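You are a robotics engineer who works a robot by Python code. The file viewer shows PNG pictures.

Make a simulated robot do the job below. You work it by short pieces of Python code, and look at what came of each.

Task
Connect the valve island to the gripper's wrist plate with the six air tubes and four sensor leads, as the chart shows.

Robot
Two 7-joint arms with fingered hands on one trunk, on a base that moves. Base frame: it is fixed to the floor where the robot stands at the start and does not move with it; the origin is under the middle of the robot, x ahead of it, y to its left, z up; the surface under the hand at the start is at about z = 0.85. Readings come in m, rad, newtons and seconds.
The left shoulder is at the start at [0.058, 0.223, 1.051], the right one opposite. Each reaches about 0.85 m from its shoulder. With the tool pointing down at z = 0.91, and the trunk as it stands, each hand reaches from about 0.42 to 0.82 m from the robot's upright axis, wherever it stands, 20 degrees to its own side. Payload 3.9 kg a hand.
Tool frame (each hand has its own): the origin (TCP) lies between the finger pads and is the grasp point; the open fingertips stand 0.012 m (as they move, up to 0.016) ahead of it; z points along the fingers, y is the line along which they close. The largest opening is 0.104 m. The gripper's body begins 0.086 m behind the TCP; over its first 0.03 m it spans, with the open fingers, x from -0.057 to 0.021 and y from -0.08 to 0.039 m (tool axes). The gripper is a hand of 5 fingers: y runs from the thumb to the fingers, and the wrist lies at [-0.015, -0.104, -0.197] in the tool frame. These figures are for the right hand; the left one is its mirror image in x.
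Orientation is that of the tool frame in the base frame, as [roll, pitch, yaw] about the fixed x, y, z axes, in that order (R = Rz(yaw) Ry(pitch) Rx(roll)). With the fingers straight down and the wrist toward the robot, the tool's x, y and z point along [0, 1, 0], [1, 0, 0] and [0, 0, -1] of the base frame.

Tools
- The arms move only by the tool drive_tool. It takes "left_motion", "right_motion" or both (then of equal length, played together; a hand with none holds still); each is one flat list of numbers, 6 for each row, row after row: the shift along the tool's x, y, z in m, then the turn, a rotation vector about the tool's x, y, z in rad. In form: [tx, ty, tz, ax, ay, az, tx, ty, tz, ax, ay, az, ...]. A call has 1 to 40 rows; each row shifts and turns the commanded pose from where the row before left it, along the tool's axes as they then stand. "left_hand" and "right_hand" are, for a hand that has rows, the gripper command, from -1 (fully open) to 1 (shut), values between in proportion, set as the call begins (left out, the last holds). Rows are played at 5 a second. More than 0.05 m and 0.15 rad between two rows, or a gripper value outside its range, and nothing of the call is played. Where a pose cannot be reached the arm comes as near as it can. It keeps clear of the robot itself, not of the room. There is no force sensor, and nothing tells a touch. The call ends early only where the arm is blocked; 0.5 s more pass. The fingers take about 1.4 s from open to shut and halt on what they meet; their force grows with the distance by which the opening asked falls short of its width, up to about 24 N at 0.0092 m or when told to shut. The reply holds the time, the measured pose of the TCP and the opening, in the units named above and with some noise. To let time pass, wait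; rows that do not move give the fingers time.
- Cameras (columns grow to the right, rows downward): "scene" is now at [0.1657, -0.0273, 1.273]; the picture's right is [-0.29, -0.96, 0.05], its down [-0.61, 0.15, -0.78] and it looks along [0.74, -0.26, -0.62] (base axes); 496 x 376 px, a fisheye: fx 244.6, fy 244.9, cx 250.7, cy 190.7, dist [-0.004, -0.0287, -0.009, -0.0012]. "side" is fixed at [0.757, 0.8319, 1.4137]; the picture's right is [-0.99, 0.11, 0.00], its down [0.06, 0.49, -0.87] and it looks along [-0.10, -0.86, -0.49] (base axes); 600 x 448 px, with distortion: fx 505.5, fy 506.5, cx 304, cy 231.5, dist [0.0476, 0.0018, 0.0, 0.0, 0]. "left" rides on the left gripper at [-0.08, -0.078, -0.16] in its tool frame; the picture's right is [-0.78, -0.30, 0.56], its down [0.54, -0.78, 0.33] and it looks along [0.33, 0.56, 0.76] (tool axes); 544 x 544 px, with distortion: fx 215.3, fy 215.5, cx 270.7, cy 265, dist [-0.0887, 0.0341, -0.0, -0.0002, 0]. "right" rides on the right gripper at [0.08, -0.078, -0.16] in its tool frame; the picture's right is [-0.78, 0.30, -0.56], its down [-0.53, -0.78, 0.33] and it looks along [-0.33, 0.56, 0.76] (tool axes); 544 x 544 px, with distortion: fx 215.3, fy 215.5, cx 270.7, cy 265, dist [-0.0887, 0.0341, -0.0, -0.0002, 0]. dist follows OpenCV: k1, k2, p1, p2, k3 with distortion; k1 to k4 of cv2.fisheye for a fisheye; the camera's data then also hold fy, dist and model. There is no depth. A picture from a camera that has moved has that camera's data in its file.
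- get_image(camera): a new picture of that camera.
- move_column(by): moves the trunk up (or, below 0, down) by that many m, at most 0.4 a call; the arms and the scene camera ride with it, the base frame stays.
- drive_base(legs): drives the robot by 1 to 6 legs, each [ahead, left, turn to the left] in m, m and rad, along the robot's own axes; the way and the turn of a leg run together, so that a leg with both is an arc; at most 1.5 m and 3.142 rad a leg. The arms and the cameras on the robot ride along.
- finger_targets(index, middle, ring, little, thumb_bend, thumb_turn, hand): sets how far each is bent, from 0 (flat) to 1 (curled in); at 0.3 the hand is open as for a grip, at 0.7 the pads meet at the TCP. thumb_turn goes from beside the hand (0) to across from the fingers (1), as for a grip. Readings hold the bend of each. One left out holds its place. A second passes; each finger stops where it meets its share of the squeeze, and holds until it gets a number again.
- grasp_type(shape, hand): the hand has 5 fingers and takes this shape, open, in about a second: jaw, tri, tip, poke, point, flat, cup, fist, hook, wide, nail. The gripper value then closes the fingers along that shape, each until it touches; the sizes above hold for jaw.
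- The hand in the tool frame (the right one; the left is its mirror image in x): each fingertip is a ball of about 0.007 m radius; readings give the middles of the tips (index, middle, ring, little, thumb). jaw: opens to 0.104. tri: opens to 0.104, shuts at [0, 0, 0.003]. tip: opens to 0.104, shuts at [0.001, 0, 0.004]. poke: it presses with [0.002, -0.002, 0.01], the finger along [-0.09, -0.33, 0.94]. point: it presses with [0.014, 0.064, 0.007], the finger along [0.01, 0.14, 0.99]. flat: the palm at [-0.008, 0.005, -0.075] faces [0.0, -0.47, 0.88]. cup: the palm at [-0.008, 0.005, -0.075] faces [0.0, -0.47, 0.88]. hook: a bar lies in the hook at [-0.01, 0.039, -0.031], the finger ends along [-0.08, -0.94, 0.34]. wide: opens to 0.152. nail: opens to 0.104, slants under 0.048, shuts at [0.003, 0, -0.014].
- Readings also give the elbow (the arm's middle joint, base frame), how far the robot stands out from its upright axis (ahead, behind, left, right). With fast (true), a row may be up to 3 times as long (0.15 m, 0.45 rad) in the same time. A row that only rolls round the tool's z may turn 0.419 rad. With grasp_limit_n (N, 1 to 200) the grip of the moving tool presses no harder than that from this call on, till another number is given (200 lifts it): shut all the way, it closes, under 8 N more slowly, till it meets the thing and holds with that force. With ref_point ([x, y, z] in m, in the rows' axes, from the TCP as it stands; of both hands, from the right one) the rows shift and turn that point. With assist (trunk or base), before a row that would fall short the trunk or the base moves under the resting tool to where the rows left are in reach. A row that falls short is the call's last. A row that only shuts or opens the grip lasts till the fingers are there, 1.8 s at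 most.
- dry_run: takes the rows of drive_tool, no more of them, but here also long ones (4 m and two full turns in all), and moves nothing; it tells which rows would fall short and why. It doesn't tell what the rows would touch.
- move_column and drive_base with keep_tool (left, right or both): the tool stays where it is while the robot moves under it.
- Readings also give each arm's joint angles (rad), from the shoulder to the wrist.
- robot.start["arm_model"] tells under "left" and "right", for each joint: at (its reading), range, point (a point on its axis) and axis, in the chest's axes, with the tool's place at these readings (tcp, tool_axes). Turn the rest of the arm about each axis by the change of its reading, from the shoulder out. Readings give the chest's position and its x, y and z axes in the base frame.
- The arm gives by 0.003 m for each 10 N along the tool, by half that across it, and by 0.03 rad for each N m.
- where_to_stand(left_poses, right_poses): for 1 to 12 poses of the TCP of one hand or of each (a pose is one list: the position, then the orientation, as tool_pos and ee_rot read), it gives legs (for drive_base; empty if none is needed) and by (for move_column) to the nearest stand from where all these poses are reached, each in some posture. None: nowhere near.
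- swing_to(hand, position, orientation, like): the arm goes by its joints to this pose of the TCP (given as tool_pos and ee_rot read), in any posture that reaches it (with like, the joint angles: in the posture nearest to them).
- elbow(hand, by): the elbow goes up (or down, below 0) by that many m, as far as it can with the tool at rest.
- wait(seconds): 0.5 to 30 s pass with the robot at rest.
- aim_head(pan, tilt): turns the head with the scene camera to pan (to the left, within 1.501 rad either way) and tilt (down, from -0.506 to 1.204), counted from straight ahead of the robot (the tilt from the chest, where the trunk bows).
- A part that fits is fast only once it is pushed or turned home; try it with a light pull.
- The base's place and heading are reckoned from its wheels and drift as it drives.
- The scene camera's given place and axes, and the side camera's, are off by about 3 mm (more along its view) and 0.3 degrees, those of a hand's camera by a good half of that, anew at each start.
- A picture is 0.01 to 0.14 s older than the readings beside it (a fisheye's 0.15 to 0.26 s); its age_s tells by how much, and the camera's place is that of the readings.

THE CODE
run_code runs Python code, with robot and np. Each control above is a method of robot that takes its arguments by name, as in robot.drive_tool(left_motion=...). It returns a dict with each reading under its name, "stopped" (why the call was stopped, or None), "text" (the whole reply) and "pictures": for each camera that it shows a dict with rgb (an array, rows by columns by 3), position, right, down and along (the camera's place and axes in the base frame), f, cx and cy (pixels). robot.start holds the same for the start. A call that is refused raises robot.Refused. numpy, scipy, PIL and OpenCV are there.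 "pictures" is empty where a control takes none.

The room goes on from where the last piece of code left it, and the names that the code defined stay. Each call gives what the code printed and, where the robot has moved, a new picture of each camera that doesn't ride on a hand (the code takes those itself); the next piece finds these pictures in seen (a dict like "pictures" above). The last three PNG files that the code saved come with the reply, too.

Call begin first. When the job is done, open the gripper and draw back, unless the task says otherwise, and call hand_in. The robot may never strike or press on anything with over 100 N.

Request:
begin()

```text
The code runs in /workdir/runs/start0.
time: 0.0
left_tool_pos: [0.5204, 0.1422, 1.1961]
left_ee_rot: [-3.141, -0.001, 1.571]
left_grip_width: 0.1033
left_shape: jaw
left_bend: [0.3, 0.3, 0.3, 0.3, 0.3, 0.97]
left_fingertips: [[-0.0062, 0.0582, 0.003], [0.0109, 0.0595, 0.0032], [0.0283, 0.0599, -0.0002], [0.0432, 0.0567, -0.0191], [-0.0007, -0.0591, 0.0027]]
left_joint angles: [2.138, 0.456, -0.97, 1.445, 1.262, -2.012, 0.852]
left_elbow: [0.3317, 0.3532, 1.1773]
right_tool_pos: [0.4612, -0.2232, 1.1964]
right_ee_rot: [-3.14, -0.001, 1.57]
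right_grip_width: 0.1034
right_shape: jaw
right_bend: [0.3, 0.3, 0.3, 0.3, 0.3, 0.97]
right_fingertips: [[0.0058, 0.0583, 0.0032], [-0.0103, 0.0591, 0.0041], [-0.028, 0.0589, 0.0004], [-0.0431, 0.0569, -0.019], [-0.0003, -0.059, 0.0018]]
right_joint angles: [2.22, 0.747, -1.025, 1.663, -1.662, 2.012, -2.279]
right_elbow: [0.2779, -0.4328, 1.1744]
trunk travel left (down, up): [-0.175, 0.216]
robot x, y, heading: [-0.0027, -0.0016, -0.001]
stands out: [0.596, 0.423, 0.432, 0.513]
chest position: [0.0207, -0.0003, 1.0572]
chest axes: [[0.9857, 0.0001, -0.1686], [0.0, 1.0, 0.0005], [0.1686, -0.0005, 0.9857]]
head pan, tilt: [-0.3, 0.513]
at 0 s; pictures: scene, side
```

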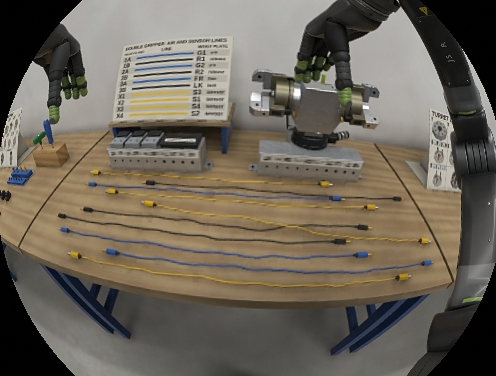

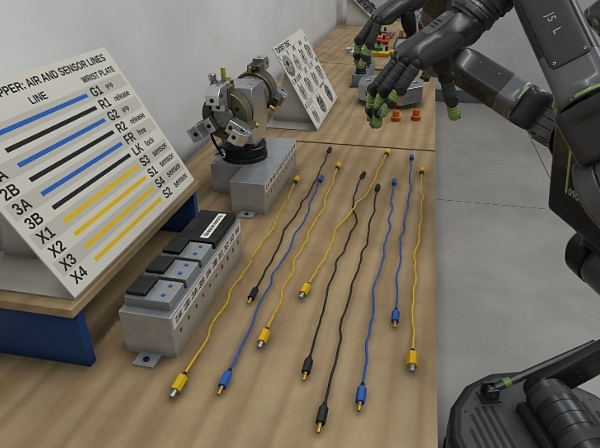

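```python
import cv2, time, json
from PIL import Image
def save(name, rgb, s=1, crop=None):
    im = rgb
    if crop is not None:
        x0,y0,x1,y1 = crop
        im = im[y0:y1, x0:x1]
    im = cv2.resize(im, None, fx=s, fy=s, interpolation=cv2.INTER_CUBIC)
    Image.fromarray(im).save(name)
print(robot.start.keys())
for k,v in robot.start.items():
    if k!='pictures' and k!='text': print(k, v)
P = robot.start['pictures']
for k,v in P.items(): print(k, {a:b for a,b in v.items() if a!='rgb'})
save('a.png', P['scene']['rgb'], 3)
l = robot.get_image(camera='left'); r = robot.get_image(camera='right')
print(l.keys())
save('b.png', l['pictures']['left']['rgb'], 2)
save('c.png', r['pictures']['right']['rgb'], 2)
print({a:b for a,b in l['pictures']['left'].items() if a!='rgb'})
```

```text
dict_keys(['stopped', 'text', 'time', 'left_tool_pos', 'left_ee_rot', 'left_grip_width', 'left_shape', 'left_bend', 'left_fingertips', 'left_joint angles', 'left_elbow', 'right_tool_pos', 'right_ee_rot', 'right_grip_width', 'right_shape', 'right_bend', 'right_fingertips', 'right_joint angles', 'right_elbow', 'trunk travel left (down, up)', 'robot x, y, heading', 'stands out', 'chest position', 'chest axes', 'head pan, tilt', 'pictures', 'arm_model'])
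stopped None
time 0.0
left_tool_pos [0.5204, 0.1422, 1.1961]
left_ee_rot [-3.141, -0.001, 1.571]
left_grip_width 0.1033
left_shape jaw
left_bend [0.3, 0.3, 0.3, 0.3, 0.3, 0.97]
left_fingertips [[-0.0062, 0.0582, 0.003], [0.0109, 0.0595, 0.0032], [0.0283, 0.0599, -0.0002], [0.0432, 0.0567, -0.0191], [-0.0007, -0.0591, 0.0027]]
left_joint angles [2.138, 0.456, -0.97, 1.445, 1.262, -2.012, 0.852]
left_elbow [0.3317, 0.3532, 1.1773]
right_tool_pos [0.4612, -0.2232, 1.1964]
right_ee_rot [-3.14, -0.001, 1.57]
right_grip_width 0.1034
right_shape jaw
right_bend [0.3, 0.3, 0.3, 0.3, 0.3, 0.97]
right_fingertips [[0.0058, 0.0583, 0.0032], [-0.0103, 0.0591, 0.0041], [-0.028, 0.0589, 0.0004], [-0.0431, 0.0569, -0.019], [-0.0003, -0.059, 0.0018]]
right_joint angles [2.22, 0.747, -1.025, 1.663, -1.662, 2.012, -2.279]
right_elbow [0.2779, -0.4328, 1.1744]
trunk travel left (down, up) [-0.175, 0.216]
robot x, y, heading [-0.0027, -0.0016, -0.001]
stands out [0.596, 0.423, 0.432, 0.513]
chest position [0.0207, -0.0003, 1.0572]
chest axes [[0.9857, 0.0001, -0.1686], [0.0, 1.0, 0.0005], [0.1686, -0.0005, 0.9857]]
head pan, tilt [-0.3, 0.513]
arm_model {'left': {'at': [2.13803, 0.45518, -0.9711, 1.44426, 1.26117, -2.01219, 0.85137], 'range': [[-1.15192, 2.96706], [-0.40143, 2.56563], [-2.56563, 2.56563], [0.03491, 2.51327], [-2.86234, 2.86234], [-2.00713, 2.00713], [-3.00197, 3.00197]], 'point': [[0.0378, 0.154, 0.0003], [0.0378, 0.2236, 0.0003], [0.1121, 0.2668, 0.0478], [0.2856, 0.3528, 0.1722], [0.31, 0.2976, 0.2505], [0.3299, 0.1579, 0.4], [0.37, 0.1578, 0.3623]], 'axis': [[-0.0001, -1.0, 0.0005], [-0.5391, 0.0004, 0.8422], [-0.7565, -0.4398, -0.484], [0.654, -0.5073, -0.5613], [-0.0967, 0.6797, -0.7271], [-0.5154, -0.6591, -0.5476], [-0.7285, 0.0005, 0.685]], 'slides': [False, False, False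, False, False, False, False], 'tcp': [0.4663, 0.1427, 0.2233], 'tool_axes': [[0.0002, 1.0, -0.0005], [0.9855, -0.0001, 0.1696], [0.1696, -0.0006, -0.9855]]}, 'right': {'at': [2.21936, 0.74735, -1.02416, 1.66365, -1.66103, 2.01167, -2.27923], 'range': [[-1.15192, 2.96706], [-0.40143, 2.56563], [-2.56563, 2.56563], [0.03491, 2.51327], [-2.86234, 2.86234], [-2.00713, 2.00713], [-3.00197, 3.00197]], 'point': [[0.0377, -0.153, 0.0004], [0.0377, -0.2225, 0.0005], [0.0951, -0.2893, 0.0442], [0.2319, -0.4326, 0.1614], [0.2527, -0.3785, 0.2414], [0.2717, -0.2372, 0.3895], [0.3118, -0.2372, 0.3519]], 'axis': [[-0.0001, -1.0, 0.0005], [0.6056, -0.0004, -0.7958], [0.5836, -0.6796, 0.4445], [-0.7986, -0.381, 0.4659], [0.0925, 0.6872, 0.7205], [-0.5203, 0.6503, -0.5535], [0.7283, -0.0005, -0.6853]], 'slides': [False, False, False, False, False, False, False], 'tcp': [0.408, -0.2223, 0.2128], 'tool_axes': [[0.0001, 1.0, -0.0007], [0.9856, 0.0, 0.1692], [0.1692, -0.0007, -0.9856]]}}
scene {'position': array([ 0.1657, -0.0273,  1.273 ]), 'right': array([-0.2909, -0.9555,  0.0493]), 'down': array([-0.609 ,  0.1451, -0.7798]), 'along': array([ 0.738 , -0.2568, -0.6241]), 'f': 244.6, 'cx': 250.7, 'cy': 190.7, 'fy': 244.9, 'dist': array([-0.004 , -0.0287, -0.009 , -0.0012]), 'model': 'fisheye', 'age_s': 0.156}
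right {'position': array([ 0.3843, -0.1439,  1.3574]), 'right': array([ 0.2972, -0.776 ,  0.5564]), 'down': array([-0.7774, -0.535 , -0.3309]), 'along': array([ 0.5544, -0.3342, -0.7622]), 'f': 215.3, 'cx': 270.7, 'cy': 265.0, 'fy': 215.5, 'dist': array([-0.0887,  0.0341, -0.    , -0.0002,  0.    ]), 'model': 'radial', 'age_s': 0.03}
left {'position': array([0.4425, 0.0615, 1.3573]), 'right': array([-0.2976, -0.7754, -0.5569]), 'down': array([-0.7762,  0.5361, -0.3317]), 'along': array([ 0.5557,  0.3335, -0.7615]), 'f': 215.3, 'cx': 270.7, 'cy': 265.0, 'fy': 215.5, 'dist': array([-0.0887,  0.0341, -0.    , -0.0002,  0.    ]), 'model': 'radial', 'age_s': 0.034}
side {'position': array([0.757 , 0.8319, 1.4137]), 'right': array([-0.9935,  0.1139,  0.    ]), 'down': array([ 0.0562,  0.4904, -0.8697]), 'along': array([-0.099 , -0.864 , -0.4936]), 'f': 505.5, 'cx': 304.0, 'cy': 231.5, 'fy': 506.5, 'dist': array([0.0476, 0.0018, 0.    , 0.    , 0.    ]), 'model': 'radial', 'age_s': 0.073}
dict_keys(['stopped', 'text', 'taken', 'pictures'])
{'position': array([0.4425, 0.0615, 1.3573]), 'right': array([-0.2976, -0.7754, -0.5569]), 'down': array([-0.7762,  0.5361, -0.3317]), 'along': array([ 0.5557,  0.3335, -0.7615]), 'f': 215.3, 'cx': 270.7, 'cy': 265.0, 'fy': 215.5, 'dist': array([-0.0887,  0.0341, -0.    , -0.0002,  0.    ]), 'model': 'radial', 'age_s': 0.034}
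at 0 s; pictures: a.png, b.png, c.png
```

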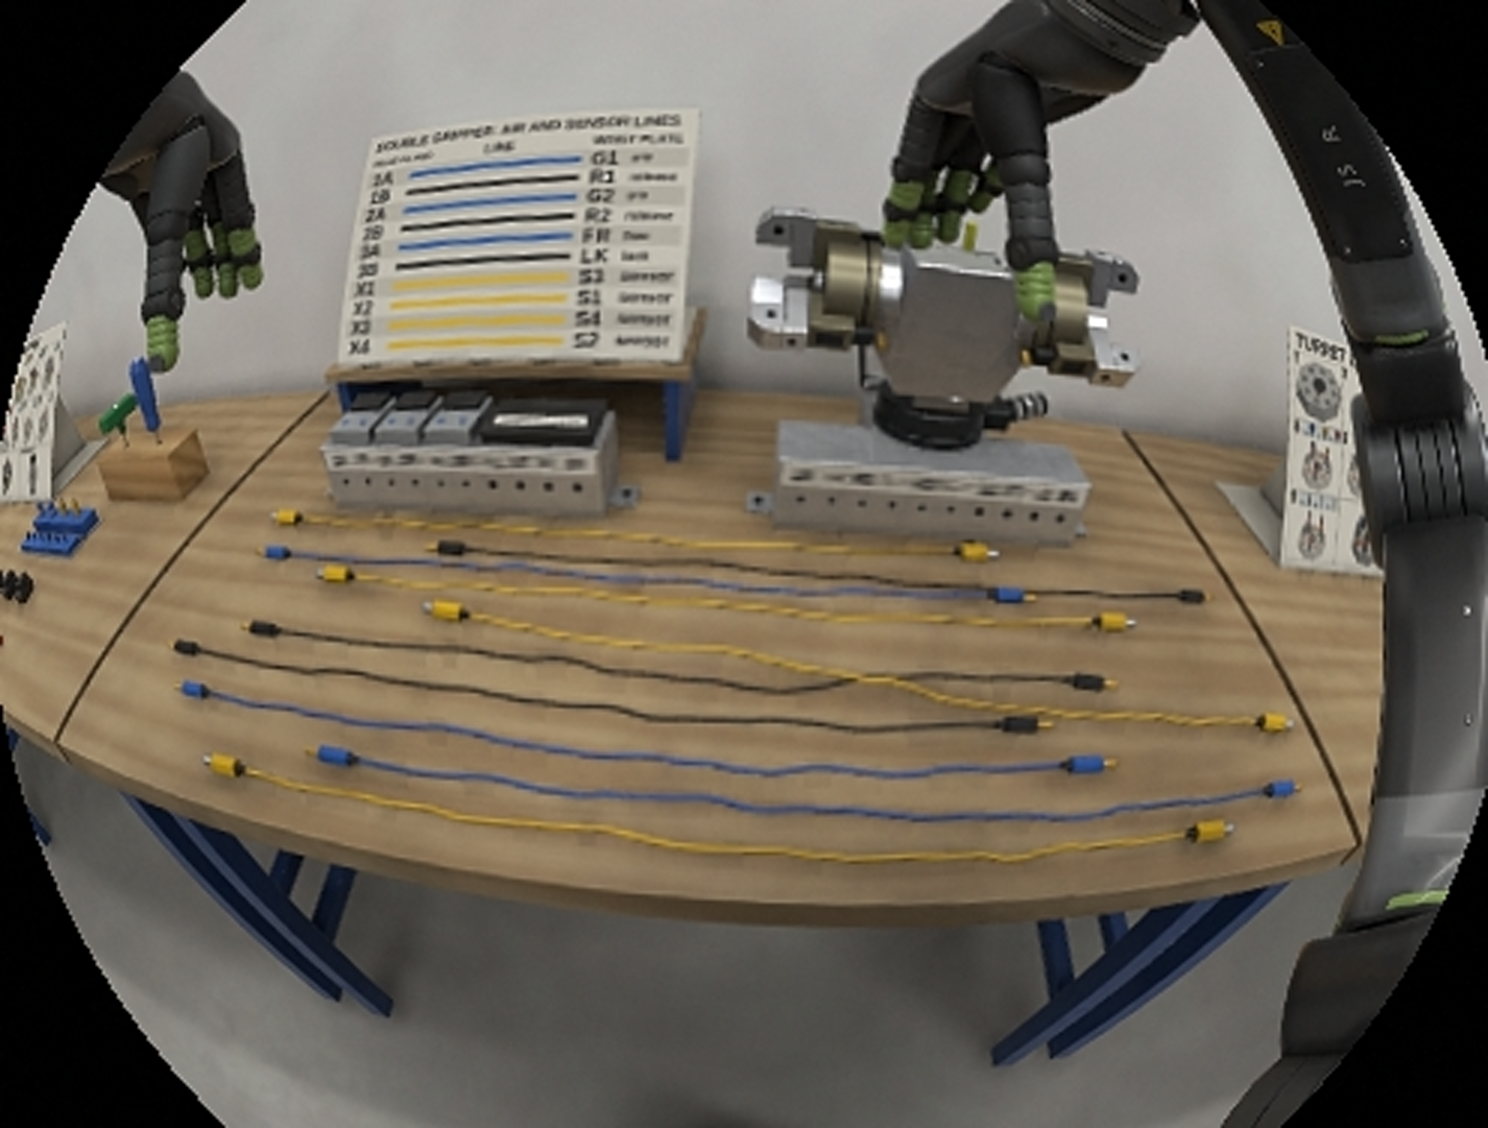

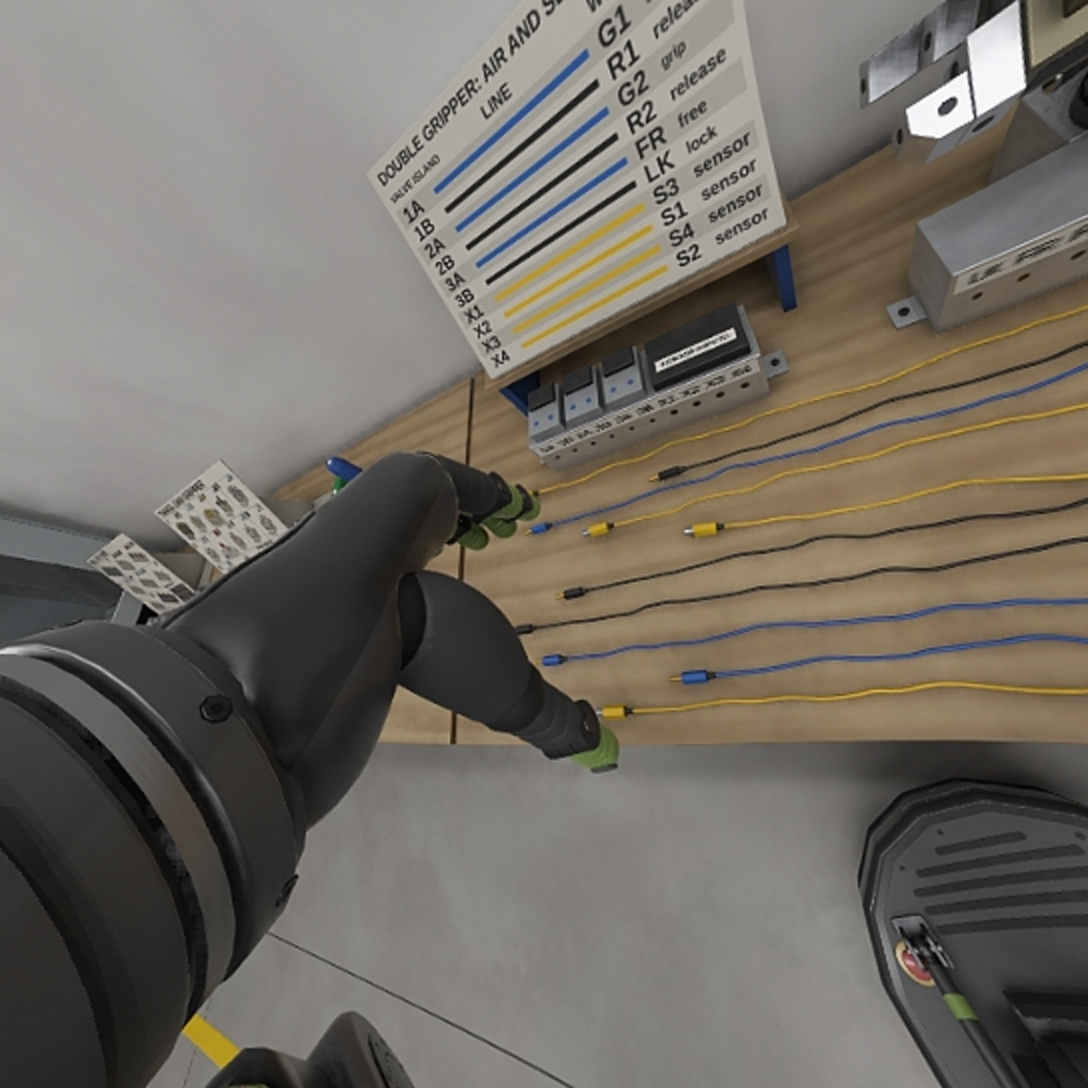

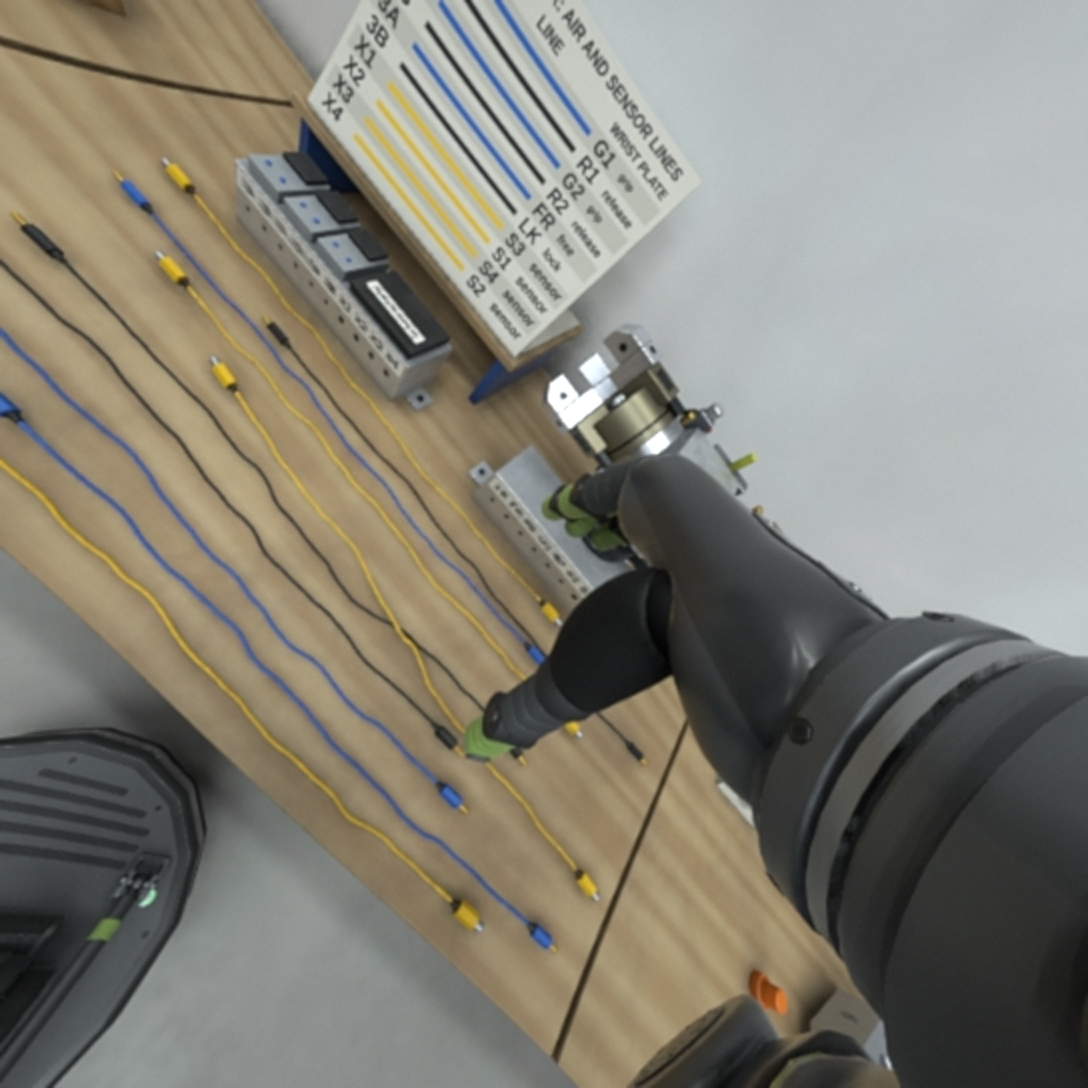

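```python
lib = r'''
import numpy as np, cv2, time
from PIL import Image
from scipy.spatial.transform import Rotation as Rot
np.set_printoptions(precision=4, suppress=True, linewidth=160)
def save(name, rgb, s=1, crop=None):
    im = rgb
    if crop is not None:
        x0,y0,x1,y1 = [int(v) for v in crop]
        im = im[max(y0,0):y1, max(x0,0):x1]
    if s!=1: im = cv2.resize(im, None, fx=s, fy=s, interpolation=cv2.INTER_CUBIC)
    Image.fromarray(im).save(name)
def camR(c):
    R = np.array([c['right'],c['down'],c['along']],float)
    u,s,vt = np.linalg.svd(R); return u@vt
def proj(c, P):
    P = np.asarray(P,float); sh=P.shape[:-1]
    X = (P.reshape(-1,3)-c['position'])@camR(c).T
    d = c['dist']
    if c['model']=='fisheye':
        r = np.hypot(X[:,0],X[:,1])+1e-12; th=np.arctan2(r,X[:,2])
        td = th*(1+d[0]*th**2+d[1]*th**4+d[2]*th**6+d[3]*th**8)
        x=X[:,0]/r*td; y=X[:,1]/r*td
        bad = th>1.35
    else:
        z=np.maximum(X[:,2],1e-6)
        a=X[:,0]/z; b=X[:,1]/z; r2=a*a+b*b
        k=1+d[0]*r2+d[1]*r2**2+d[4]*r2**3
        x=a*k+2*d[2]*a*b+d[3]*(r2+2*a*a); y=b*k+d[2]*(r2+2*b*b)+2*d[3]*a*b
        bad = (X[:,2]<1e-3)|(r2>6)
    uv=np.stack([c['f']*x+c['cx'], c['fy']*y+c['cy']],-1)
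    uv[bad]=-1000
    return uv.reshape(sh+(2,))
def ray(c, uv):
    x=(uv[0]-c['cx'])/c['f']; y=(uv[1]-c['cy'])/c['fy']; d=c['dist']
    if c['model']=='fisheye':
        td=np.hypot(x,y)+1e-12; th=td
        for i in range(30): th=td/(1+d[0]*th**2+d[1]*th**4+d[2]*th**6+d[3]*th**8)
        v=np.array([x/td*np.sin(th),y/td*np.sin(th),np.cos(th)])
    else:
        a,b=x,y
        for i in range(60):
            r2=a*a+b*b; k=1+d[0]*r2+d[1]*r2**2+d[4]*r2**3
            a,b=(x-2*d[2]*a*b-d[3]*(r2+2*a*a))/k,(y-d[2]*(r2+2*b*b)-2*d[3]*a*b)/k
        v=np.array([a,b,1.]); v/=np.linalg.norm(v)
    return camR(c).T@v
def hit(c, uv, val, ax=2):
    r=ray(c,uv); return c['position']+r*(val-c['position'][ax])/r[ax]
def tri(obs):
    A=np.zeros((3,3)); b=np.zeros(3)
    for c,uv in obs:
        r=ray(c,uv); M=np.eye(3)-np.outer(r,r); A+=M; b+=M@c['position']
    p=np.linalg.solve(A,b)
    return p,[np.round(proj(c,p)-np.array(uv),1).tolist() for c,uv in obs]
def rect(c, o, u, v, nu, nv, res):
    # plane picture: o=top-left, u=right dir, v=down dir, res m/px
    I,J=np.meshgrid(np.arange(nu),np.arange(nv))
    Pw=np.array(o)+I[...,None]*res*np.array(u,float)+J[...,None]*res*np.array(v,float)
    uv=proj(c,Pw).astype(np.float32)
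    return cv2.remap(c['rgb'],uv[...,0],uv[...,1],cv2.INTER_CUBIC)
def grid(im, a0, da, b0, db, step, lab=1):
    # a along columns, b along rows (values per px)
    im=im.copy(); H,W=im.shape[:2]
    for (v0,dv,n,ax) in ((a0,da,W,0),(b0,db,H,1)):
        lo,hi=sorted([v0,v0+dv*n])
        for k in range(int(np.ceil(lo/step)),int(np.floor(hi/step))+1):
            p=int(round((k*step-v0)/dv))
            if ax==0:
                cv2.line(im,(p,0),(p,8),(255,0,0),1); im[::12,min(p,W-1)]=(255,0,0)
                if k%lab==0: cv2.putText(im,'%g'%round(k*step*1000),(p+2,20),0,0.4,(255,0,0),1,cv2.LINE_AA)
            else:
                cv2.line(im,(0,p),(8,p),(255,0,0),1); im[min(p,H-1),::12]=(255,0,0)
                if k%lab==0: cv2.putText(im,'%g'%round(k*step*1000),(10,p+4),0,0.4,(255,0,0),1,cv2.LINE_AA)
    return im
def top(c, x0,x1,y0,y1,z,res,step=0.05,lab=1):
    im=rect(c,[x1,y1,z],[0,-1,0],[-1,0,0],int((y1-y0)/res),int((x1-x0)/res),res)
    return grid(im,y1,-res,x1,-res,step,lab) if step else im
def front(c, x,y0,y1,z0,z1,res,step=0.01,lab=1):
    im=rect(c,[x,y1,z1],[0,-1,0],[0,0,-1],int((y1-y0)/res),int((z1-z0)/res),res)
    return grid(im,y1,-res,z1,-res,step,lab) if step else im
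'''
open('lib.py','w').write(lib); exec(lib)
P0 = robot.start['pictures']
ims=[top(P0[k],0.3,0.85,-0.6,0.4,0.85,0.0008) for k in ['scene','side','left','right']]
save('a.png',np.vstack(ims[:2])); save('b.png',np.vstack(ims[2:]))
```

```text
at 0 s; pictures: a.png, b.png
```

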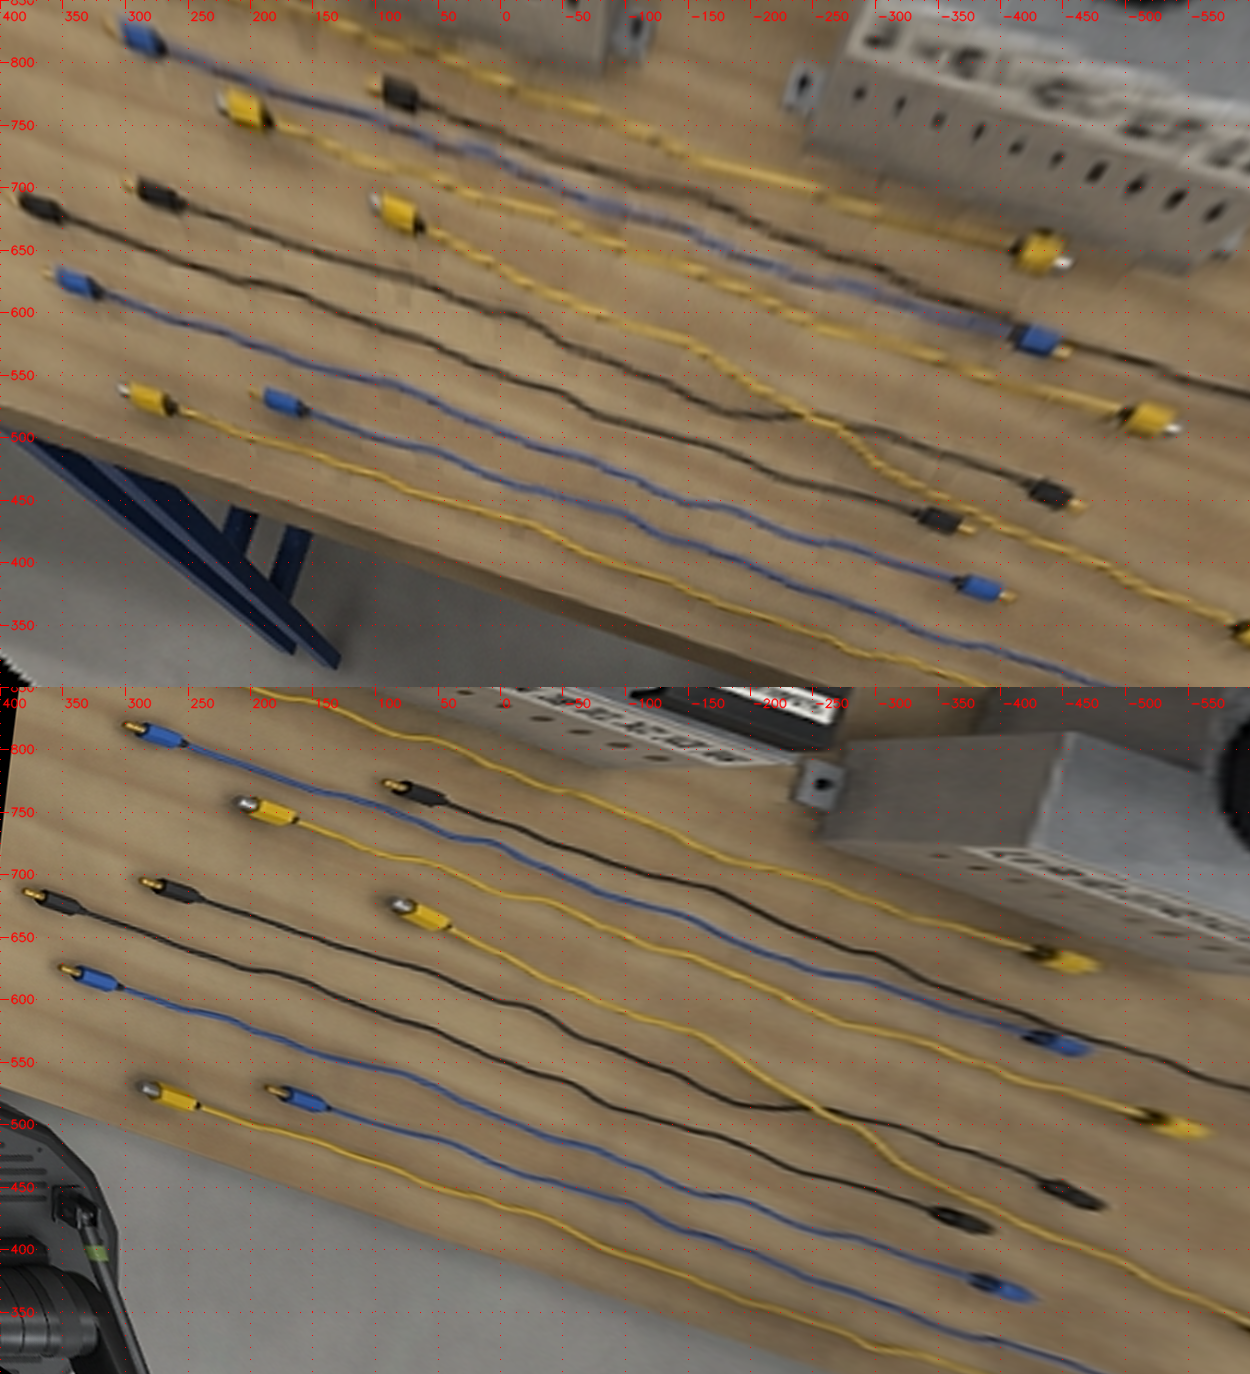

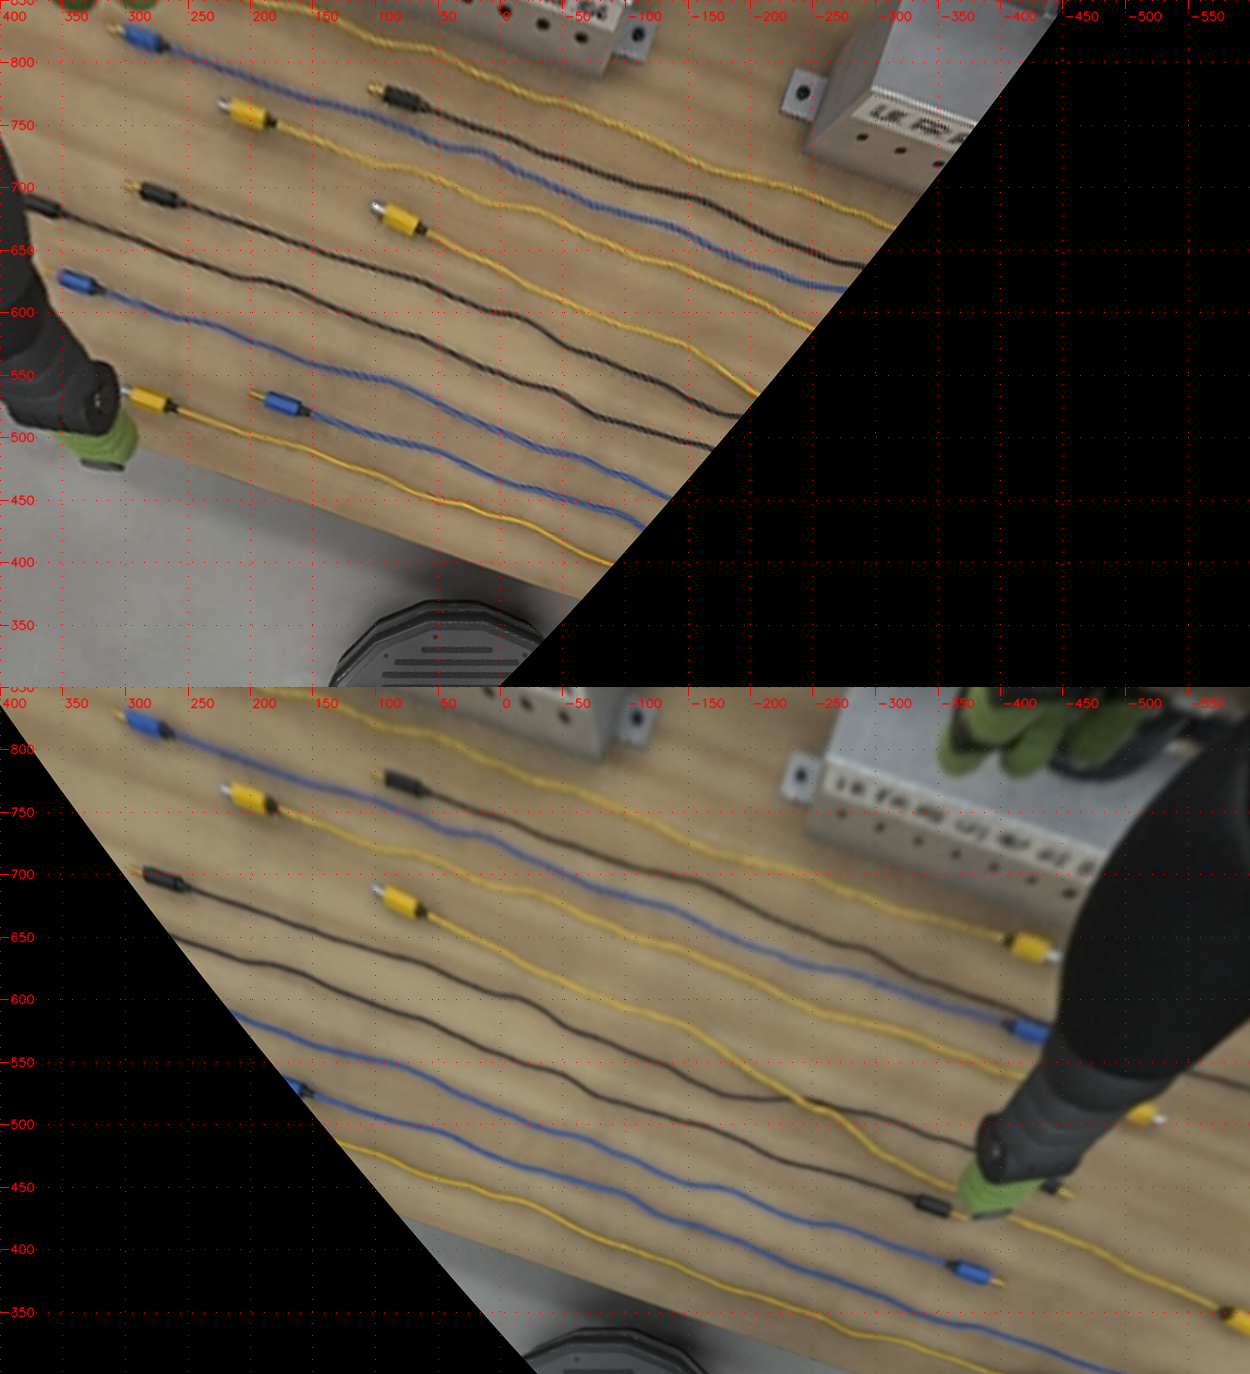

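```python
TH=np.radians(-19.4)
RT=Rot.from_euler('z',TH).as_matrix()   # table->base
def toT(c):
    d=dict(c)
    for k in ['position','right','down','along']: d[k]=RT.T@np.array(c[k],float)
    return d
ims=[top(toT(P0[k]),0.3,1.0,-0.55,0.65,0.85,0.001) for k in ['scene','side','left','right']]
save('a.png',np.vstack(ims[:2])); save('b.png',np.vstack(ims[2:]))
save('c.png',P0['side']['rgb'],3,(100,120,450,448))
```

```text
at 0 s; pictures: a.png, b.png, c.png
```

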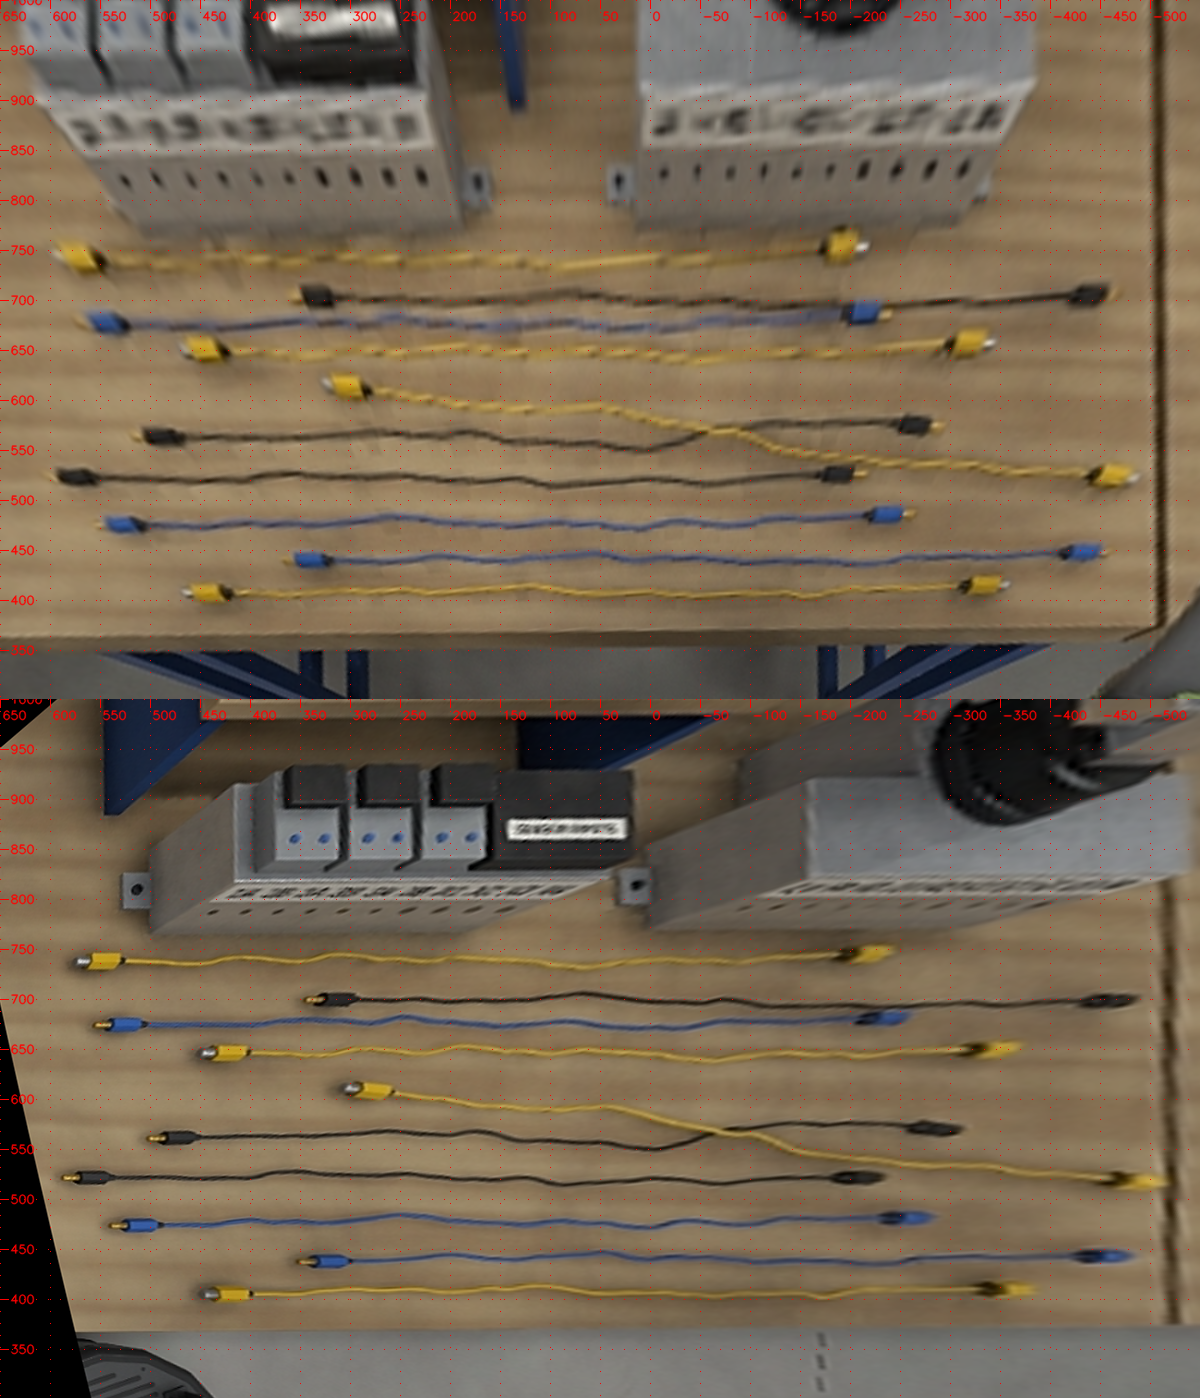

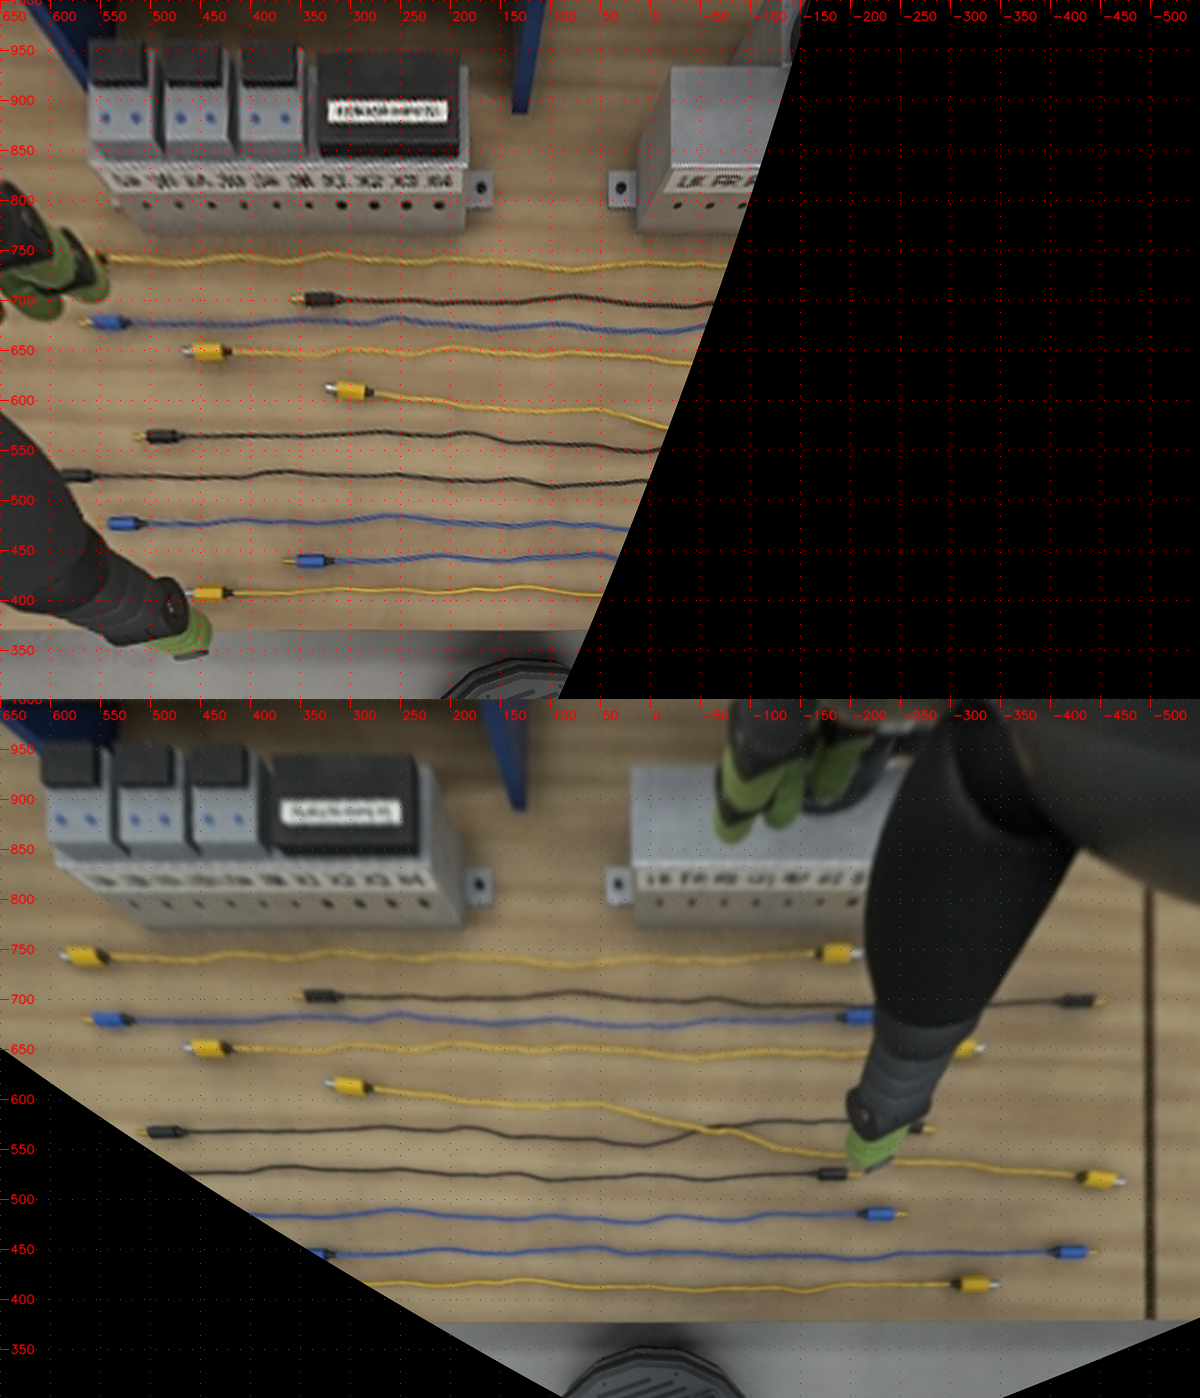

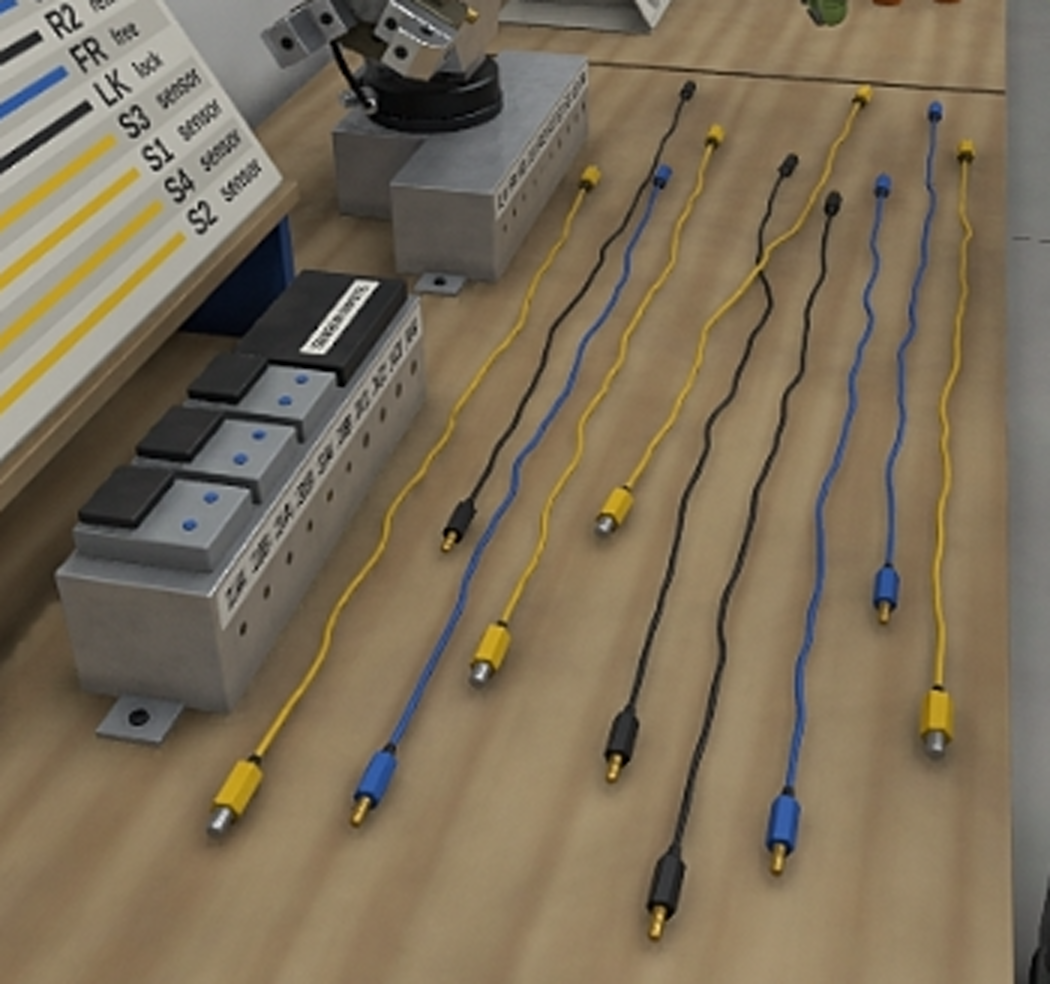

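```python
lib2 = r'''
TH=np.radians(-19.4)
RT=Rot.from_euler('z',TH).as_matrix()   # table->base
def toT(c):
    d=dict(c)
    for k in ['position','right','down','along']: d[k]=RT.T@np.array(c[k],float)
    return d
AM=robot.start['arm_model']
def fk_chest(h,q):
    m=AM[h]; R=np.eye(3); t=np.zeros(3); axes=[]; pts=[]
    for i in range(7):
        a=np.array(m['axis'][i],float); a/=np.linalg.norm(a); p=np.array(m['point'][i])
        axes.append(R@a); pts.append(R@p+t)
        Ri=Rot.from_rotvec(a*(q[i]-m['at'][i])).as_matrix()
        t=t+R@(p-Ri@p); R=R@Ri
    return R@np.array(m['tcp'])+t, R@np.array(m['tool_axes']).T, np.array(axes), np.array(pts)
S={}
def upd(r):
    for k,v in r.items():
        if k not in('pictures',): S[k]=v
    return r
def pose(h):
    return RT.T@np.array(S[h+'_tool_pos']), RT.T@Rot.from_euler('xyz',S[h+'_ee_rot']).as_matrix()
def chest():
    return RT.T@np.array(S['chest position']), RT.T@np.array(S['chest axes']).T
def basep():
    x,y,a=S['robot x, y, heading']; p=RT.T@np.array([x,y,0]); return np.array([p[0],p[1],a-TH])
def tips(h):
    p,R=pose(h); return p+np.array(S[h+'_fingertips'])@R.T
def ik(h,p,R,q0,ch=None,it=80,center=0.02):
    cp,cR=ch or chest(); p=cR.T@(np.array(p)-cp); R=cR.T@R
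    lim=np.array(AM[h]['range']); q=np.array(q0,float); mid=lim.mean(1); half=(lim[:,1]-lim[:,0])/2
    for i in range(it):
        pp,RR,ax,pts=fk_chest(h,q)
        e=np.r_[p-pp,0.3*Rot.from_matrix(R@RR.T).as_rotvec()]
        J=np.vstack([np.cross(ax,pp-pts).T,0.3*ax.T])
        Ji=J.T@np.linalg.inv(J@J.T+1e-4*np.eye(6))
        dq=Ji@e
        if i<it-10: dq+= (np.eye(7)-Ji@J)@(-center*10*((q-mid)/half)**5)
        n=np.abs(dq).max()
        if n>0.3: dq*=0.3/n
        q=np.clip(q+dq,lim[:,0],lim[:,1])
        if center==0 and np.linalg.norm(e)<1e-4: break
    return q,np.linalg.norm(e),np.minimum(q-lim[:,0],lim[:,1]-q).min()
def img(cam):
    r=robot.get_image(camera=cam); return toT(r['pictures'][cam])
def toB(p,R): return list(RT@np.array(p)), list(Rot.from_matrix(RT@R).as_euler('xyz'))
R0=np.array([[0,1,0],[1,0,0],[0,0,-1.]]).T
def Rz(d): return Rot.from_euler('z',d,degrees=True).as_matrix()
def Ry(d): return Rot.from_euler('y',d,degrees=True).as_matrix()
def Rx(d): return Rot.from_euler('x',d,degrees=True).as_matrix()
'''
open('lib2.py','w').write(lib2); exec(lib2)
upd(robot.start)
for sh in ['tip','nail','tri']:
    r=upd(robot.grasp_type(shape=sh,hand='right'))
    print(sh, r['right_grip_width'], r['right_bend'], r['right_fingertips'])
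    ims=[]
    for g in [-0.2,0.4,0.7,1]:
        r=upd(robot.drive_tool(right_motion=[0]*6,right_hand=g))
        print(' ',g, r['time'], r['right_grip_width'], r['right_bend'], r['right_fingertips'], list(r['pictures'].keys()))
        if g==0.7:
            c=img('right'); s=img('side'); sc=img('scene')
            save(sh+'.png',np.hstack([cv2.resize(c['rgb'][160:430,170:440],(540,540),interpolation=cv2.INTER_CUBIC),cv2.resize(sc['rgb'][0:135,270:405],(540,540),interpolation=cv2.INTER_CUBIC)]))
print(r['text'])
```

```text
tip 0.1032 [0.31, 0.9, 0.92, 0.92, 0.3, 0.97] [[0.0008, 0.058, 0.0023], [-0.009, -0.0038, -0.0427], [-0.0256, -0.0078, -0.0499], [-0.0369, -0.0081, -0.0564], [-0.0003, -0.059, 0.0018]]
  -0.2 2.9 0.0615 [0.46, 0.93, 0.95, 0.96, 0.46, 1.0] [[0.0005, 0.0384, 0.0035], [-0.0092, -0.0038, -0.0471], [-0.0251, -0.0068, -0.0553], [-0.037, -0.0082, -0.0621], [-0.0003, -0.039, 0.0024]] []
  0.4 4.2 0.0317 [0.59, 0.93, 0.95, 0.96, 0.58, 1.0] [[0.0014, 0.0218, 0.0038], [-0.0092, -0.0038, -0.0471], [-0.0251, -0.0068, -0.0553], [-0.0353, -0.0076, -0.0612], [-0.0001, -0.0218, 0.0035]] []
  0.7 5.8 0.0151 [0.7, 0.94, 0.96, 0.98, 0.65, 1.0] [[0.0004, 0.0087, 0.0017], [-0.0091, -0.0041, -0.05], [-0.0251, -0.0081, -0.0576], [-0.036, -0.0079, -0.0646], [0.001, -0.0088, 0.0012]] []
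  1 6.9 0.0 [0.7, 0.95, 0.97, 0.98, 0.7, 1.0] [[0.003, 0.0034, 0.004], [-0.0091, -0.0041, -0.05], [-0.0253, -0.0063, -0.0578], [-0.036, -0.0079, -0.0646], [-0.0024, -0.0058, 0.0031]] []
nail 0.0974 [0.31, 0.93, 0.96, 0.97, 0.34, 0.98] [[-0.0001, 0.058, 0.0034], [-0.0093, -0.0039, -0.0474], [-0.0251, -0.0072, -0.0565], [-0.0358, -0.0081, -0.063], [0.0001, -0.0537, 0.0032]]
  -0.2 9.3 0.0622 [0.49, 0.93, 0.95, 0.96, 0.38, 1.0] [[0.0001, 0.0374, -0.0027], [-0.0095, -0.0039, -0.047], [-0.0261, -0.0075, -0.0558], [-0.0367, -0.008, -0.0622], [-0.0007, -0.0388, -0.004]] []
  0.4 10.8 0.031 [0.7, 0.93, 0.95, 0.96, 0.5, 1.0] [[0.0025, 0.0228, -0.0147], [-0.0088, -0.0036, -0.0469], [-0.0261, -0.0075, -0.0558], [-0.0356, -0.0088, -0.0618], [0.0028, -0.0226, -0.0149]] []
  0.7 12.2 0.0157 [0.73, 0.93, 0.95, 0.96, 0.5, 1.0] [[0.003, 0.0138, -0.014], [-0.0086, -0.0042, -0.0474], [-0.0261, -0.0075, -0.0558], [-0.0356, -0.0088, -0.0618], [0.0029, -0.0155, -0.0164]] []
  1 13.6 0.0 [0.76, 0.93, 0.95, 0.96, 0.51, 1.0] [[0.0043, 0.0055, -0.0129], [-0.0095, -0.0036, -0.0467], [-0.0261, -0.0075, -0.0558], [-0.0356, -0.0088, -0.0618], [0.0017, -0.0069, -0.015]] []
tri 0.0978 [0.33, 0.33, 0.95, 0.96, 0.32, 0.99] [[0.0073, 0.0538, 0.0037], [-0.0093, 0.0562, 0.0039], [-0.0249, -0.0073, -0.0566], [-0.0356, -0.0088, -0.0618], [0.0013, -0.0575, 0.0024]]
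  -0.2 16.4 0.0621 [0.46, 0.46, 0.95, 0.96, 0.47, 0.99] [[0.0075, 0.0394, 0.0039], [-0.0086, 0.039, 0.0046], [-0.0246, -0.0077, -0.0551], [-0.0356, -0.0088, -0.0618], [-0.0003, -0.0376, 0.0038]] []
  0.4 18.0 0.0306 [0.58, 0.59, 0.95, 0.96, 0.58, 1.0] [[0.0087, 0.0224, 0.0043], [-0.0093, 0.0224, 0.0041], [-0.0246, -0.0077, -0.0551], [-0.0368, -0.0081, -0.0618], [-0.0001, -0.0223, 0.0019]] []
  0.7 19.3 0.0138 [0.64, 0.64, 0.95, 0.96, 0.65, 1.0] [[0.008, 0.015, 0.0036], [-0.0092, 0.0149, 0.0037], [-0.0246, -0.0077, -0.0551], [-0.0358, -0.0082, -0.0622], [-0.0002, -0.0149, 0.0024]] []
  1 20.4 0.0 [0.7, 0.71, 0.97, 0.97, 0.7, 1.0] [[0.0094, 0.0038, 0.0045], [-0.0086, 0.0042, 0.0027], [-0.025, -0.0069, -0.0583], [-0.0367, -0.0084, -0.0637], [0.0004, -0.0007, 0.0024]] []
time: 20.4
left_tool_pos: [0.5207, 0.1419, 1.1961]
left_ee_rot: [-3.141, -0.002, 1.571]
left_grip_width: 0.1033
left_shape: jaw
left_bend: [0.3, 0.3, 0.3, 0.3, 0.3, 0.97]
left_fingertips: [[-0.0062, 0.0582, 0.003], [0.0109, 0.0595, 0.0032], [0.0283, 0.0599, -0.0002], [0.0432, 0.0567, -0.0191], [-0.0007, -0.0591, 0.0027]]
left_joint angles: [2.138, 0.454, -0.972, 1.442, 1.26, -2.012, 0.85]
left_elbow: [0.3317, 0.3532, 1.1773]
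right_tool_pos: [0.4609, -0.2232, 1.198]
right_ee_rot: [-3.14, -0.001, 1.57]
right_grip_width: 0.0
right_shape: tri
right_bend: [0.7, 0.71, 0.97, 0.97, 0.7, 1.0]
right_fingertips: [[0.0094, 0.0038, 0.0045], [-0.0086, 0.0042, 0.0027], [-0.025, -0.0069, -0.0583], [-0.0367, -0.0084, -0.0637], [0.0004, -0.0007, 0.0024]]
right_joint angles: [2.222, 0.745, -1.023, 1.663, -1.658, 2.014, -2.276]
right_elbow: [0.2754, -0.4329, 1.1766]
right joints allow a turn about the tool's z of: [1.571, -0.698]
trunk travel left (down, up): [-0.175, 0.216]
robot x, y, heading: [-0.0027, -0.0016, -0.001]
stands out: [0.597, 0.423, 0.432, 0.512]
chest position: [0.0206, -0.0003, 1.0572]
chest axes: [[0.9857, 0.0001, -0.1685], [0.0, 1.0, 0.0005], [0.1685, -0.0005, 0.9857]]
head pan, tilt: [-0.3, 0.513]
at 20 s; pictures: scene, side, tip.png, nail.png, tri.png
```

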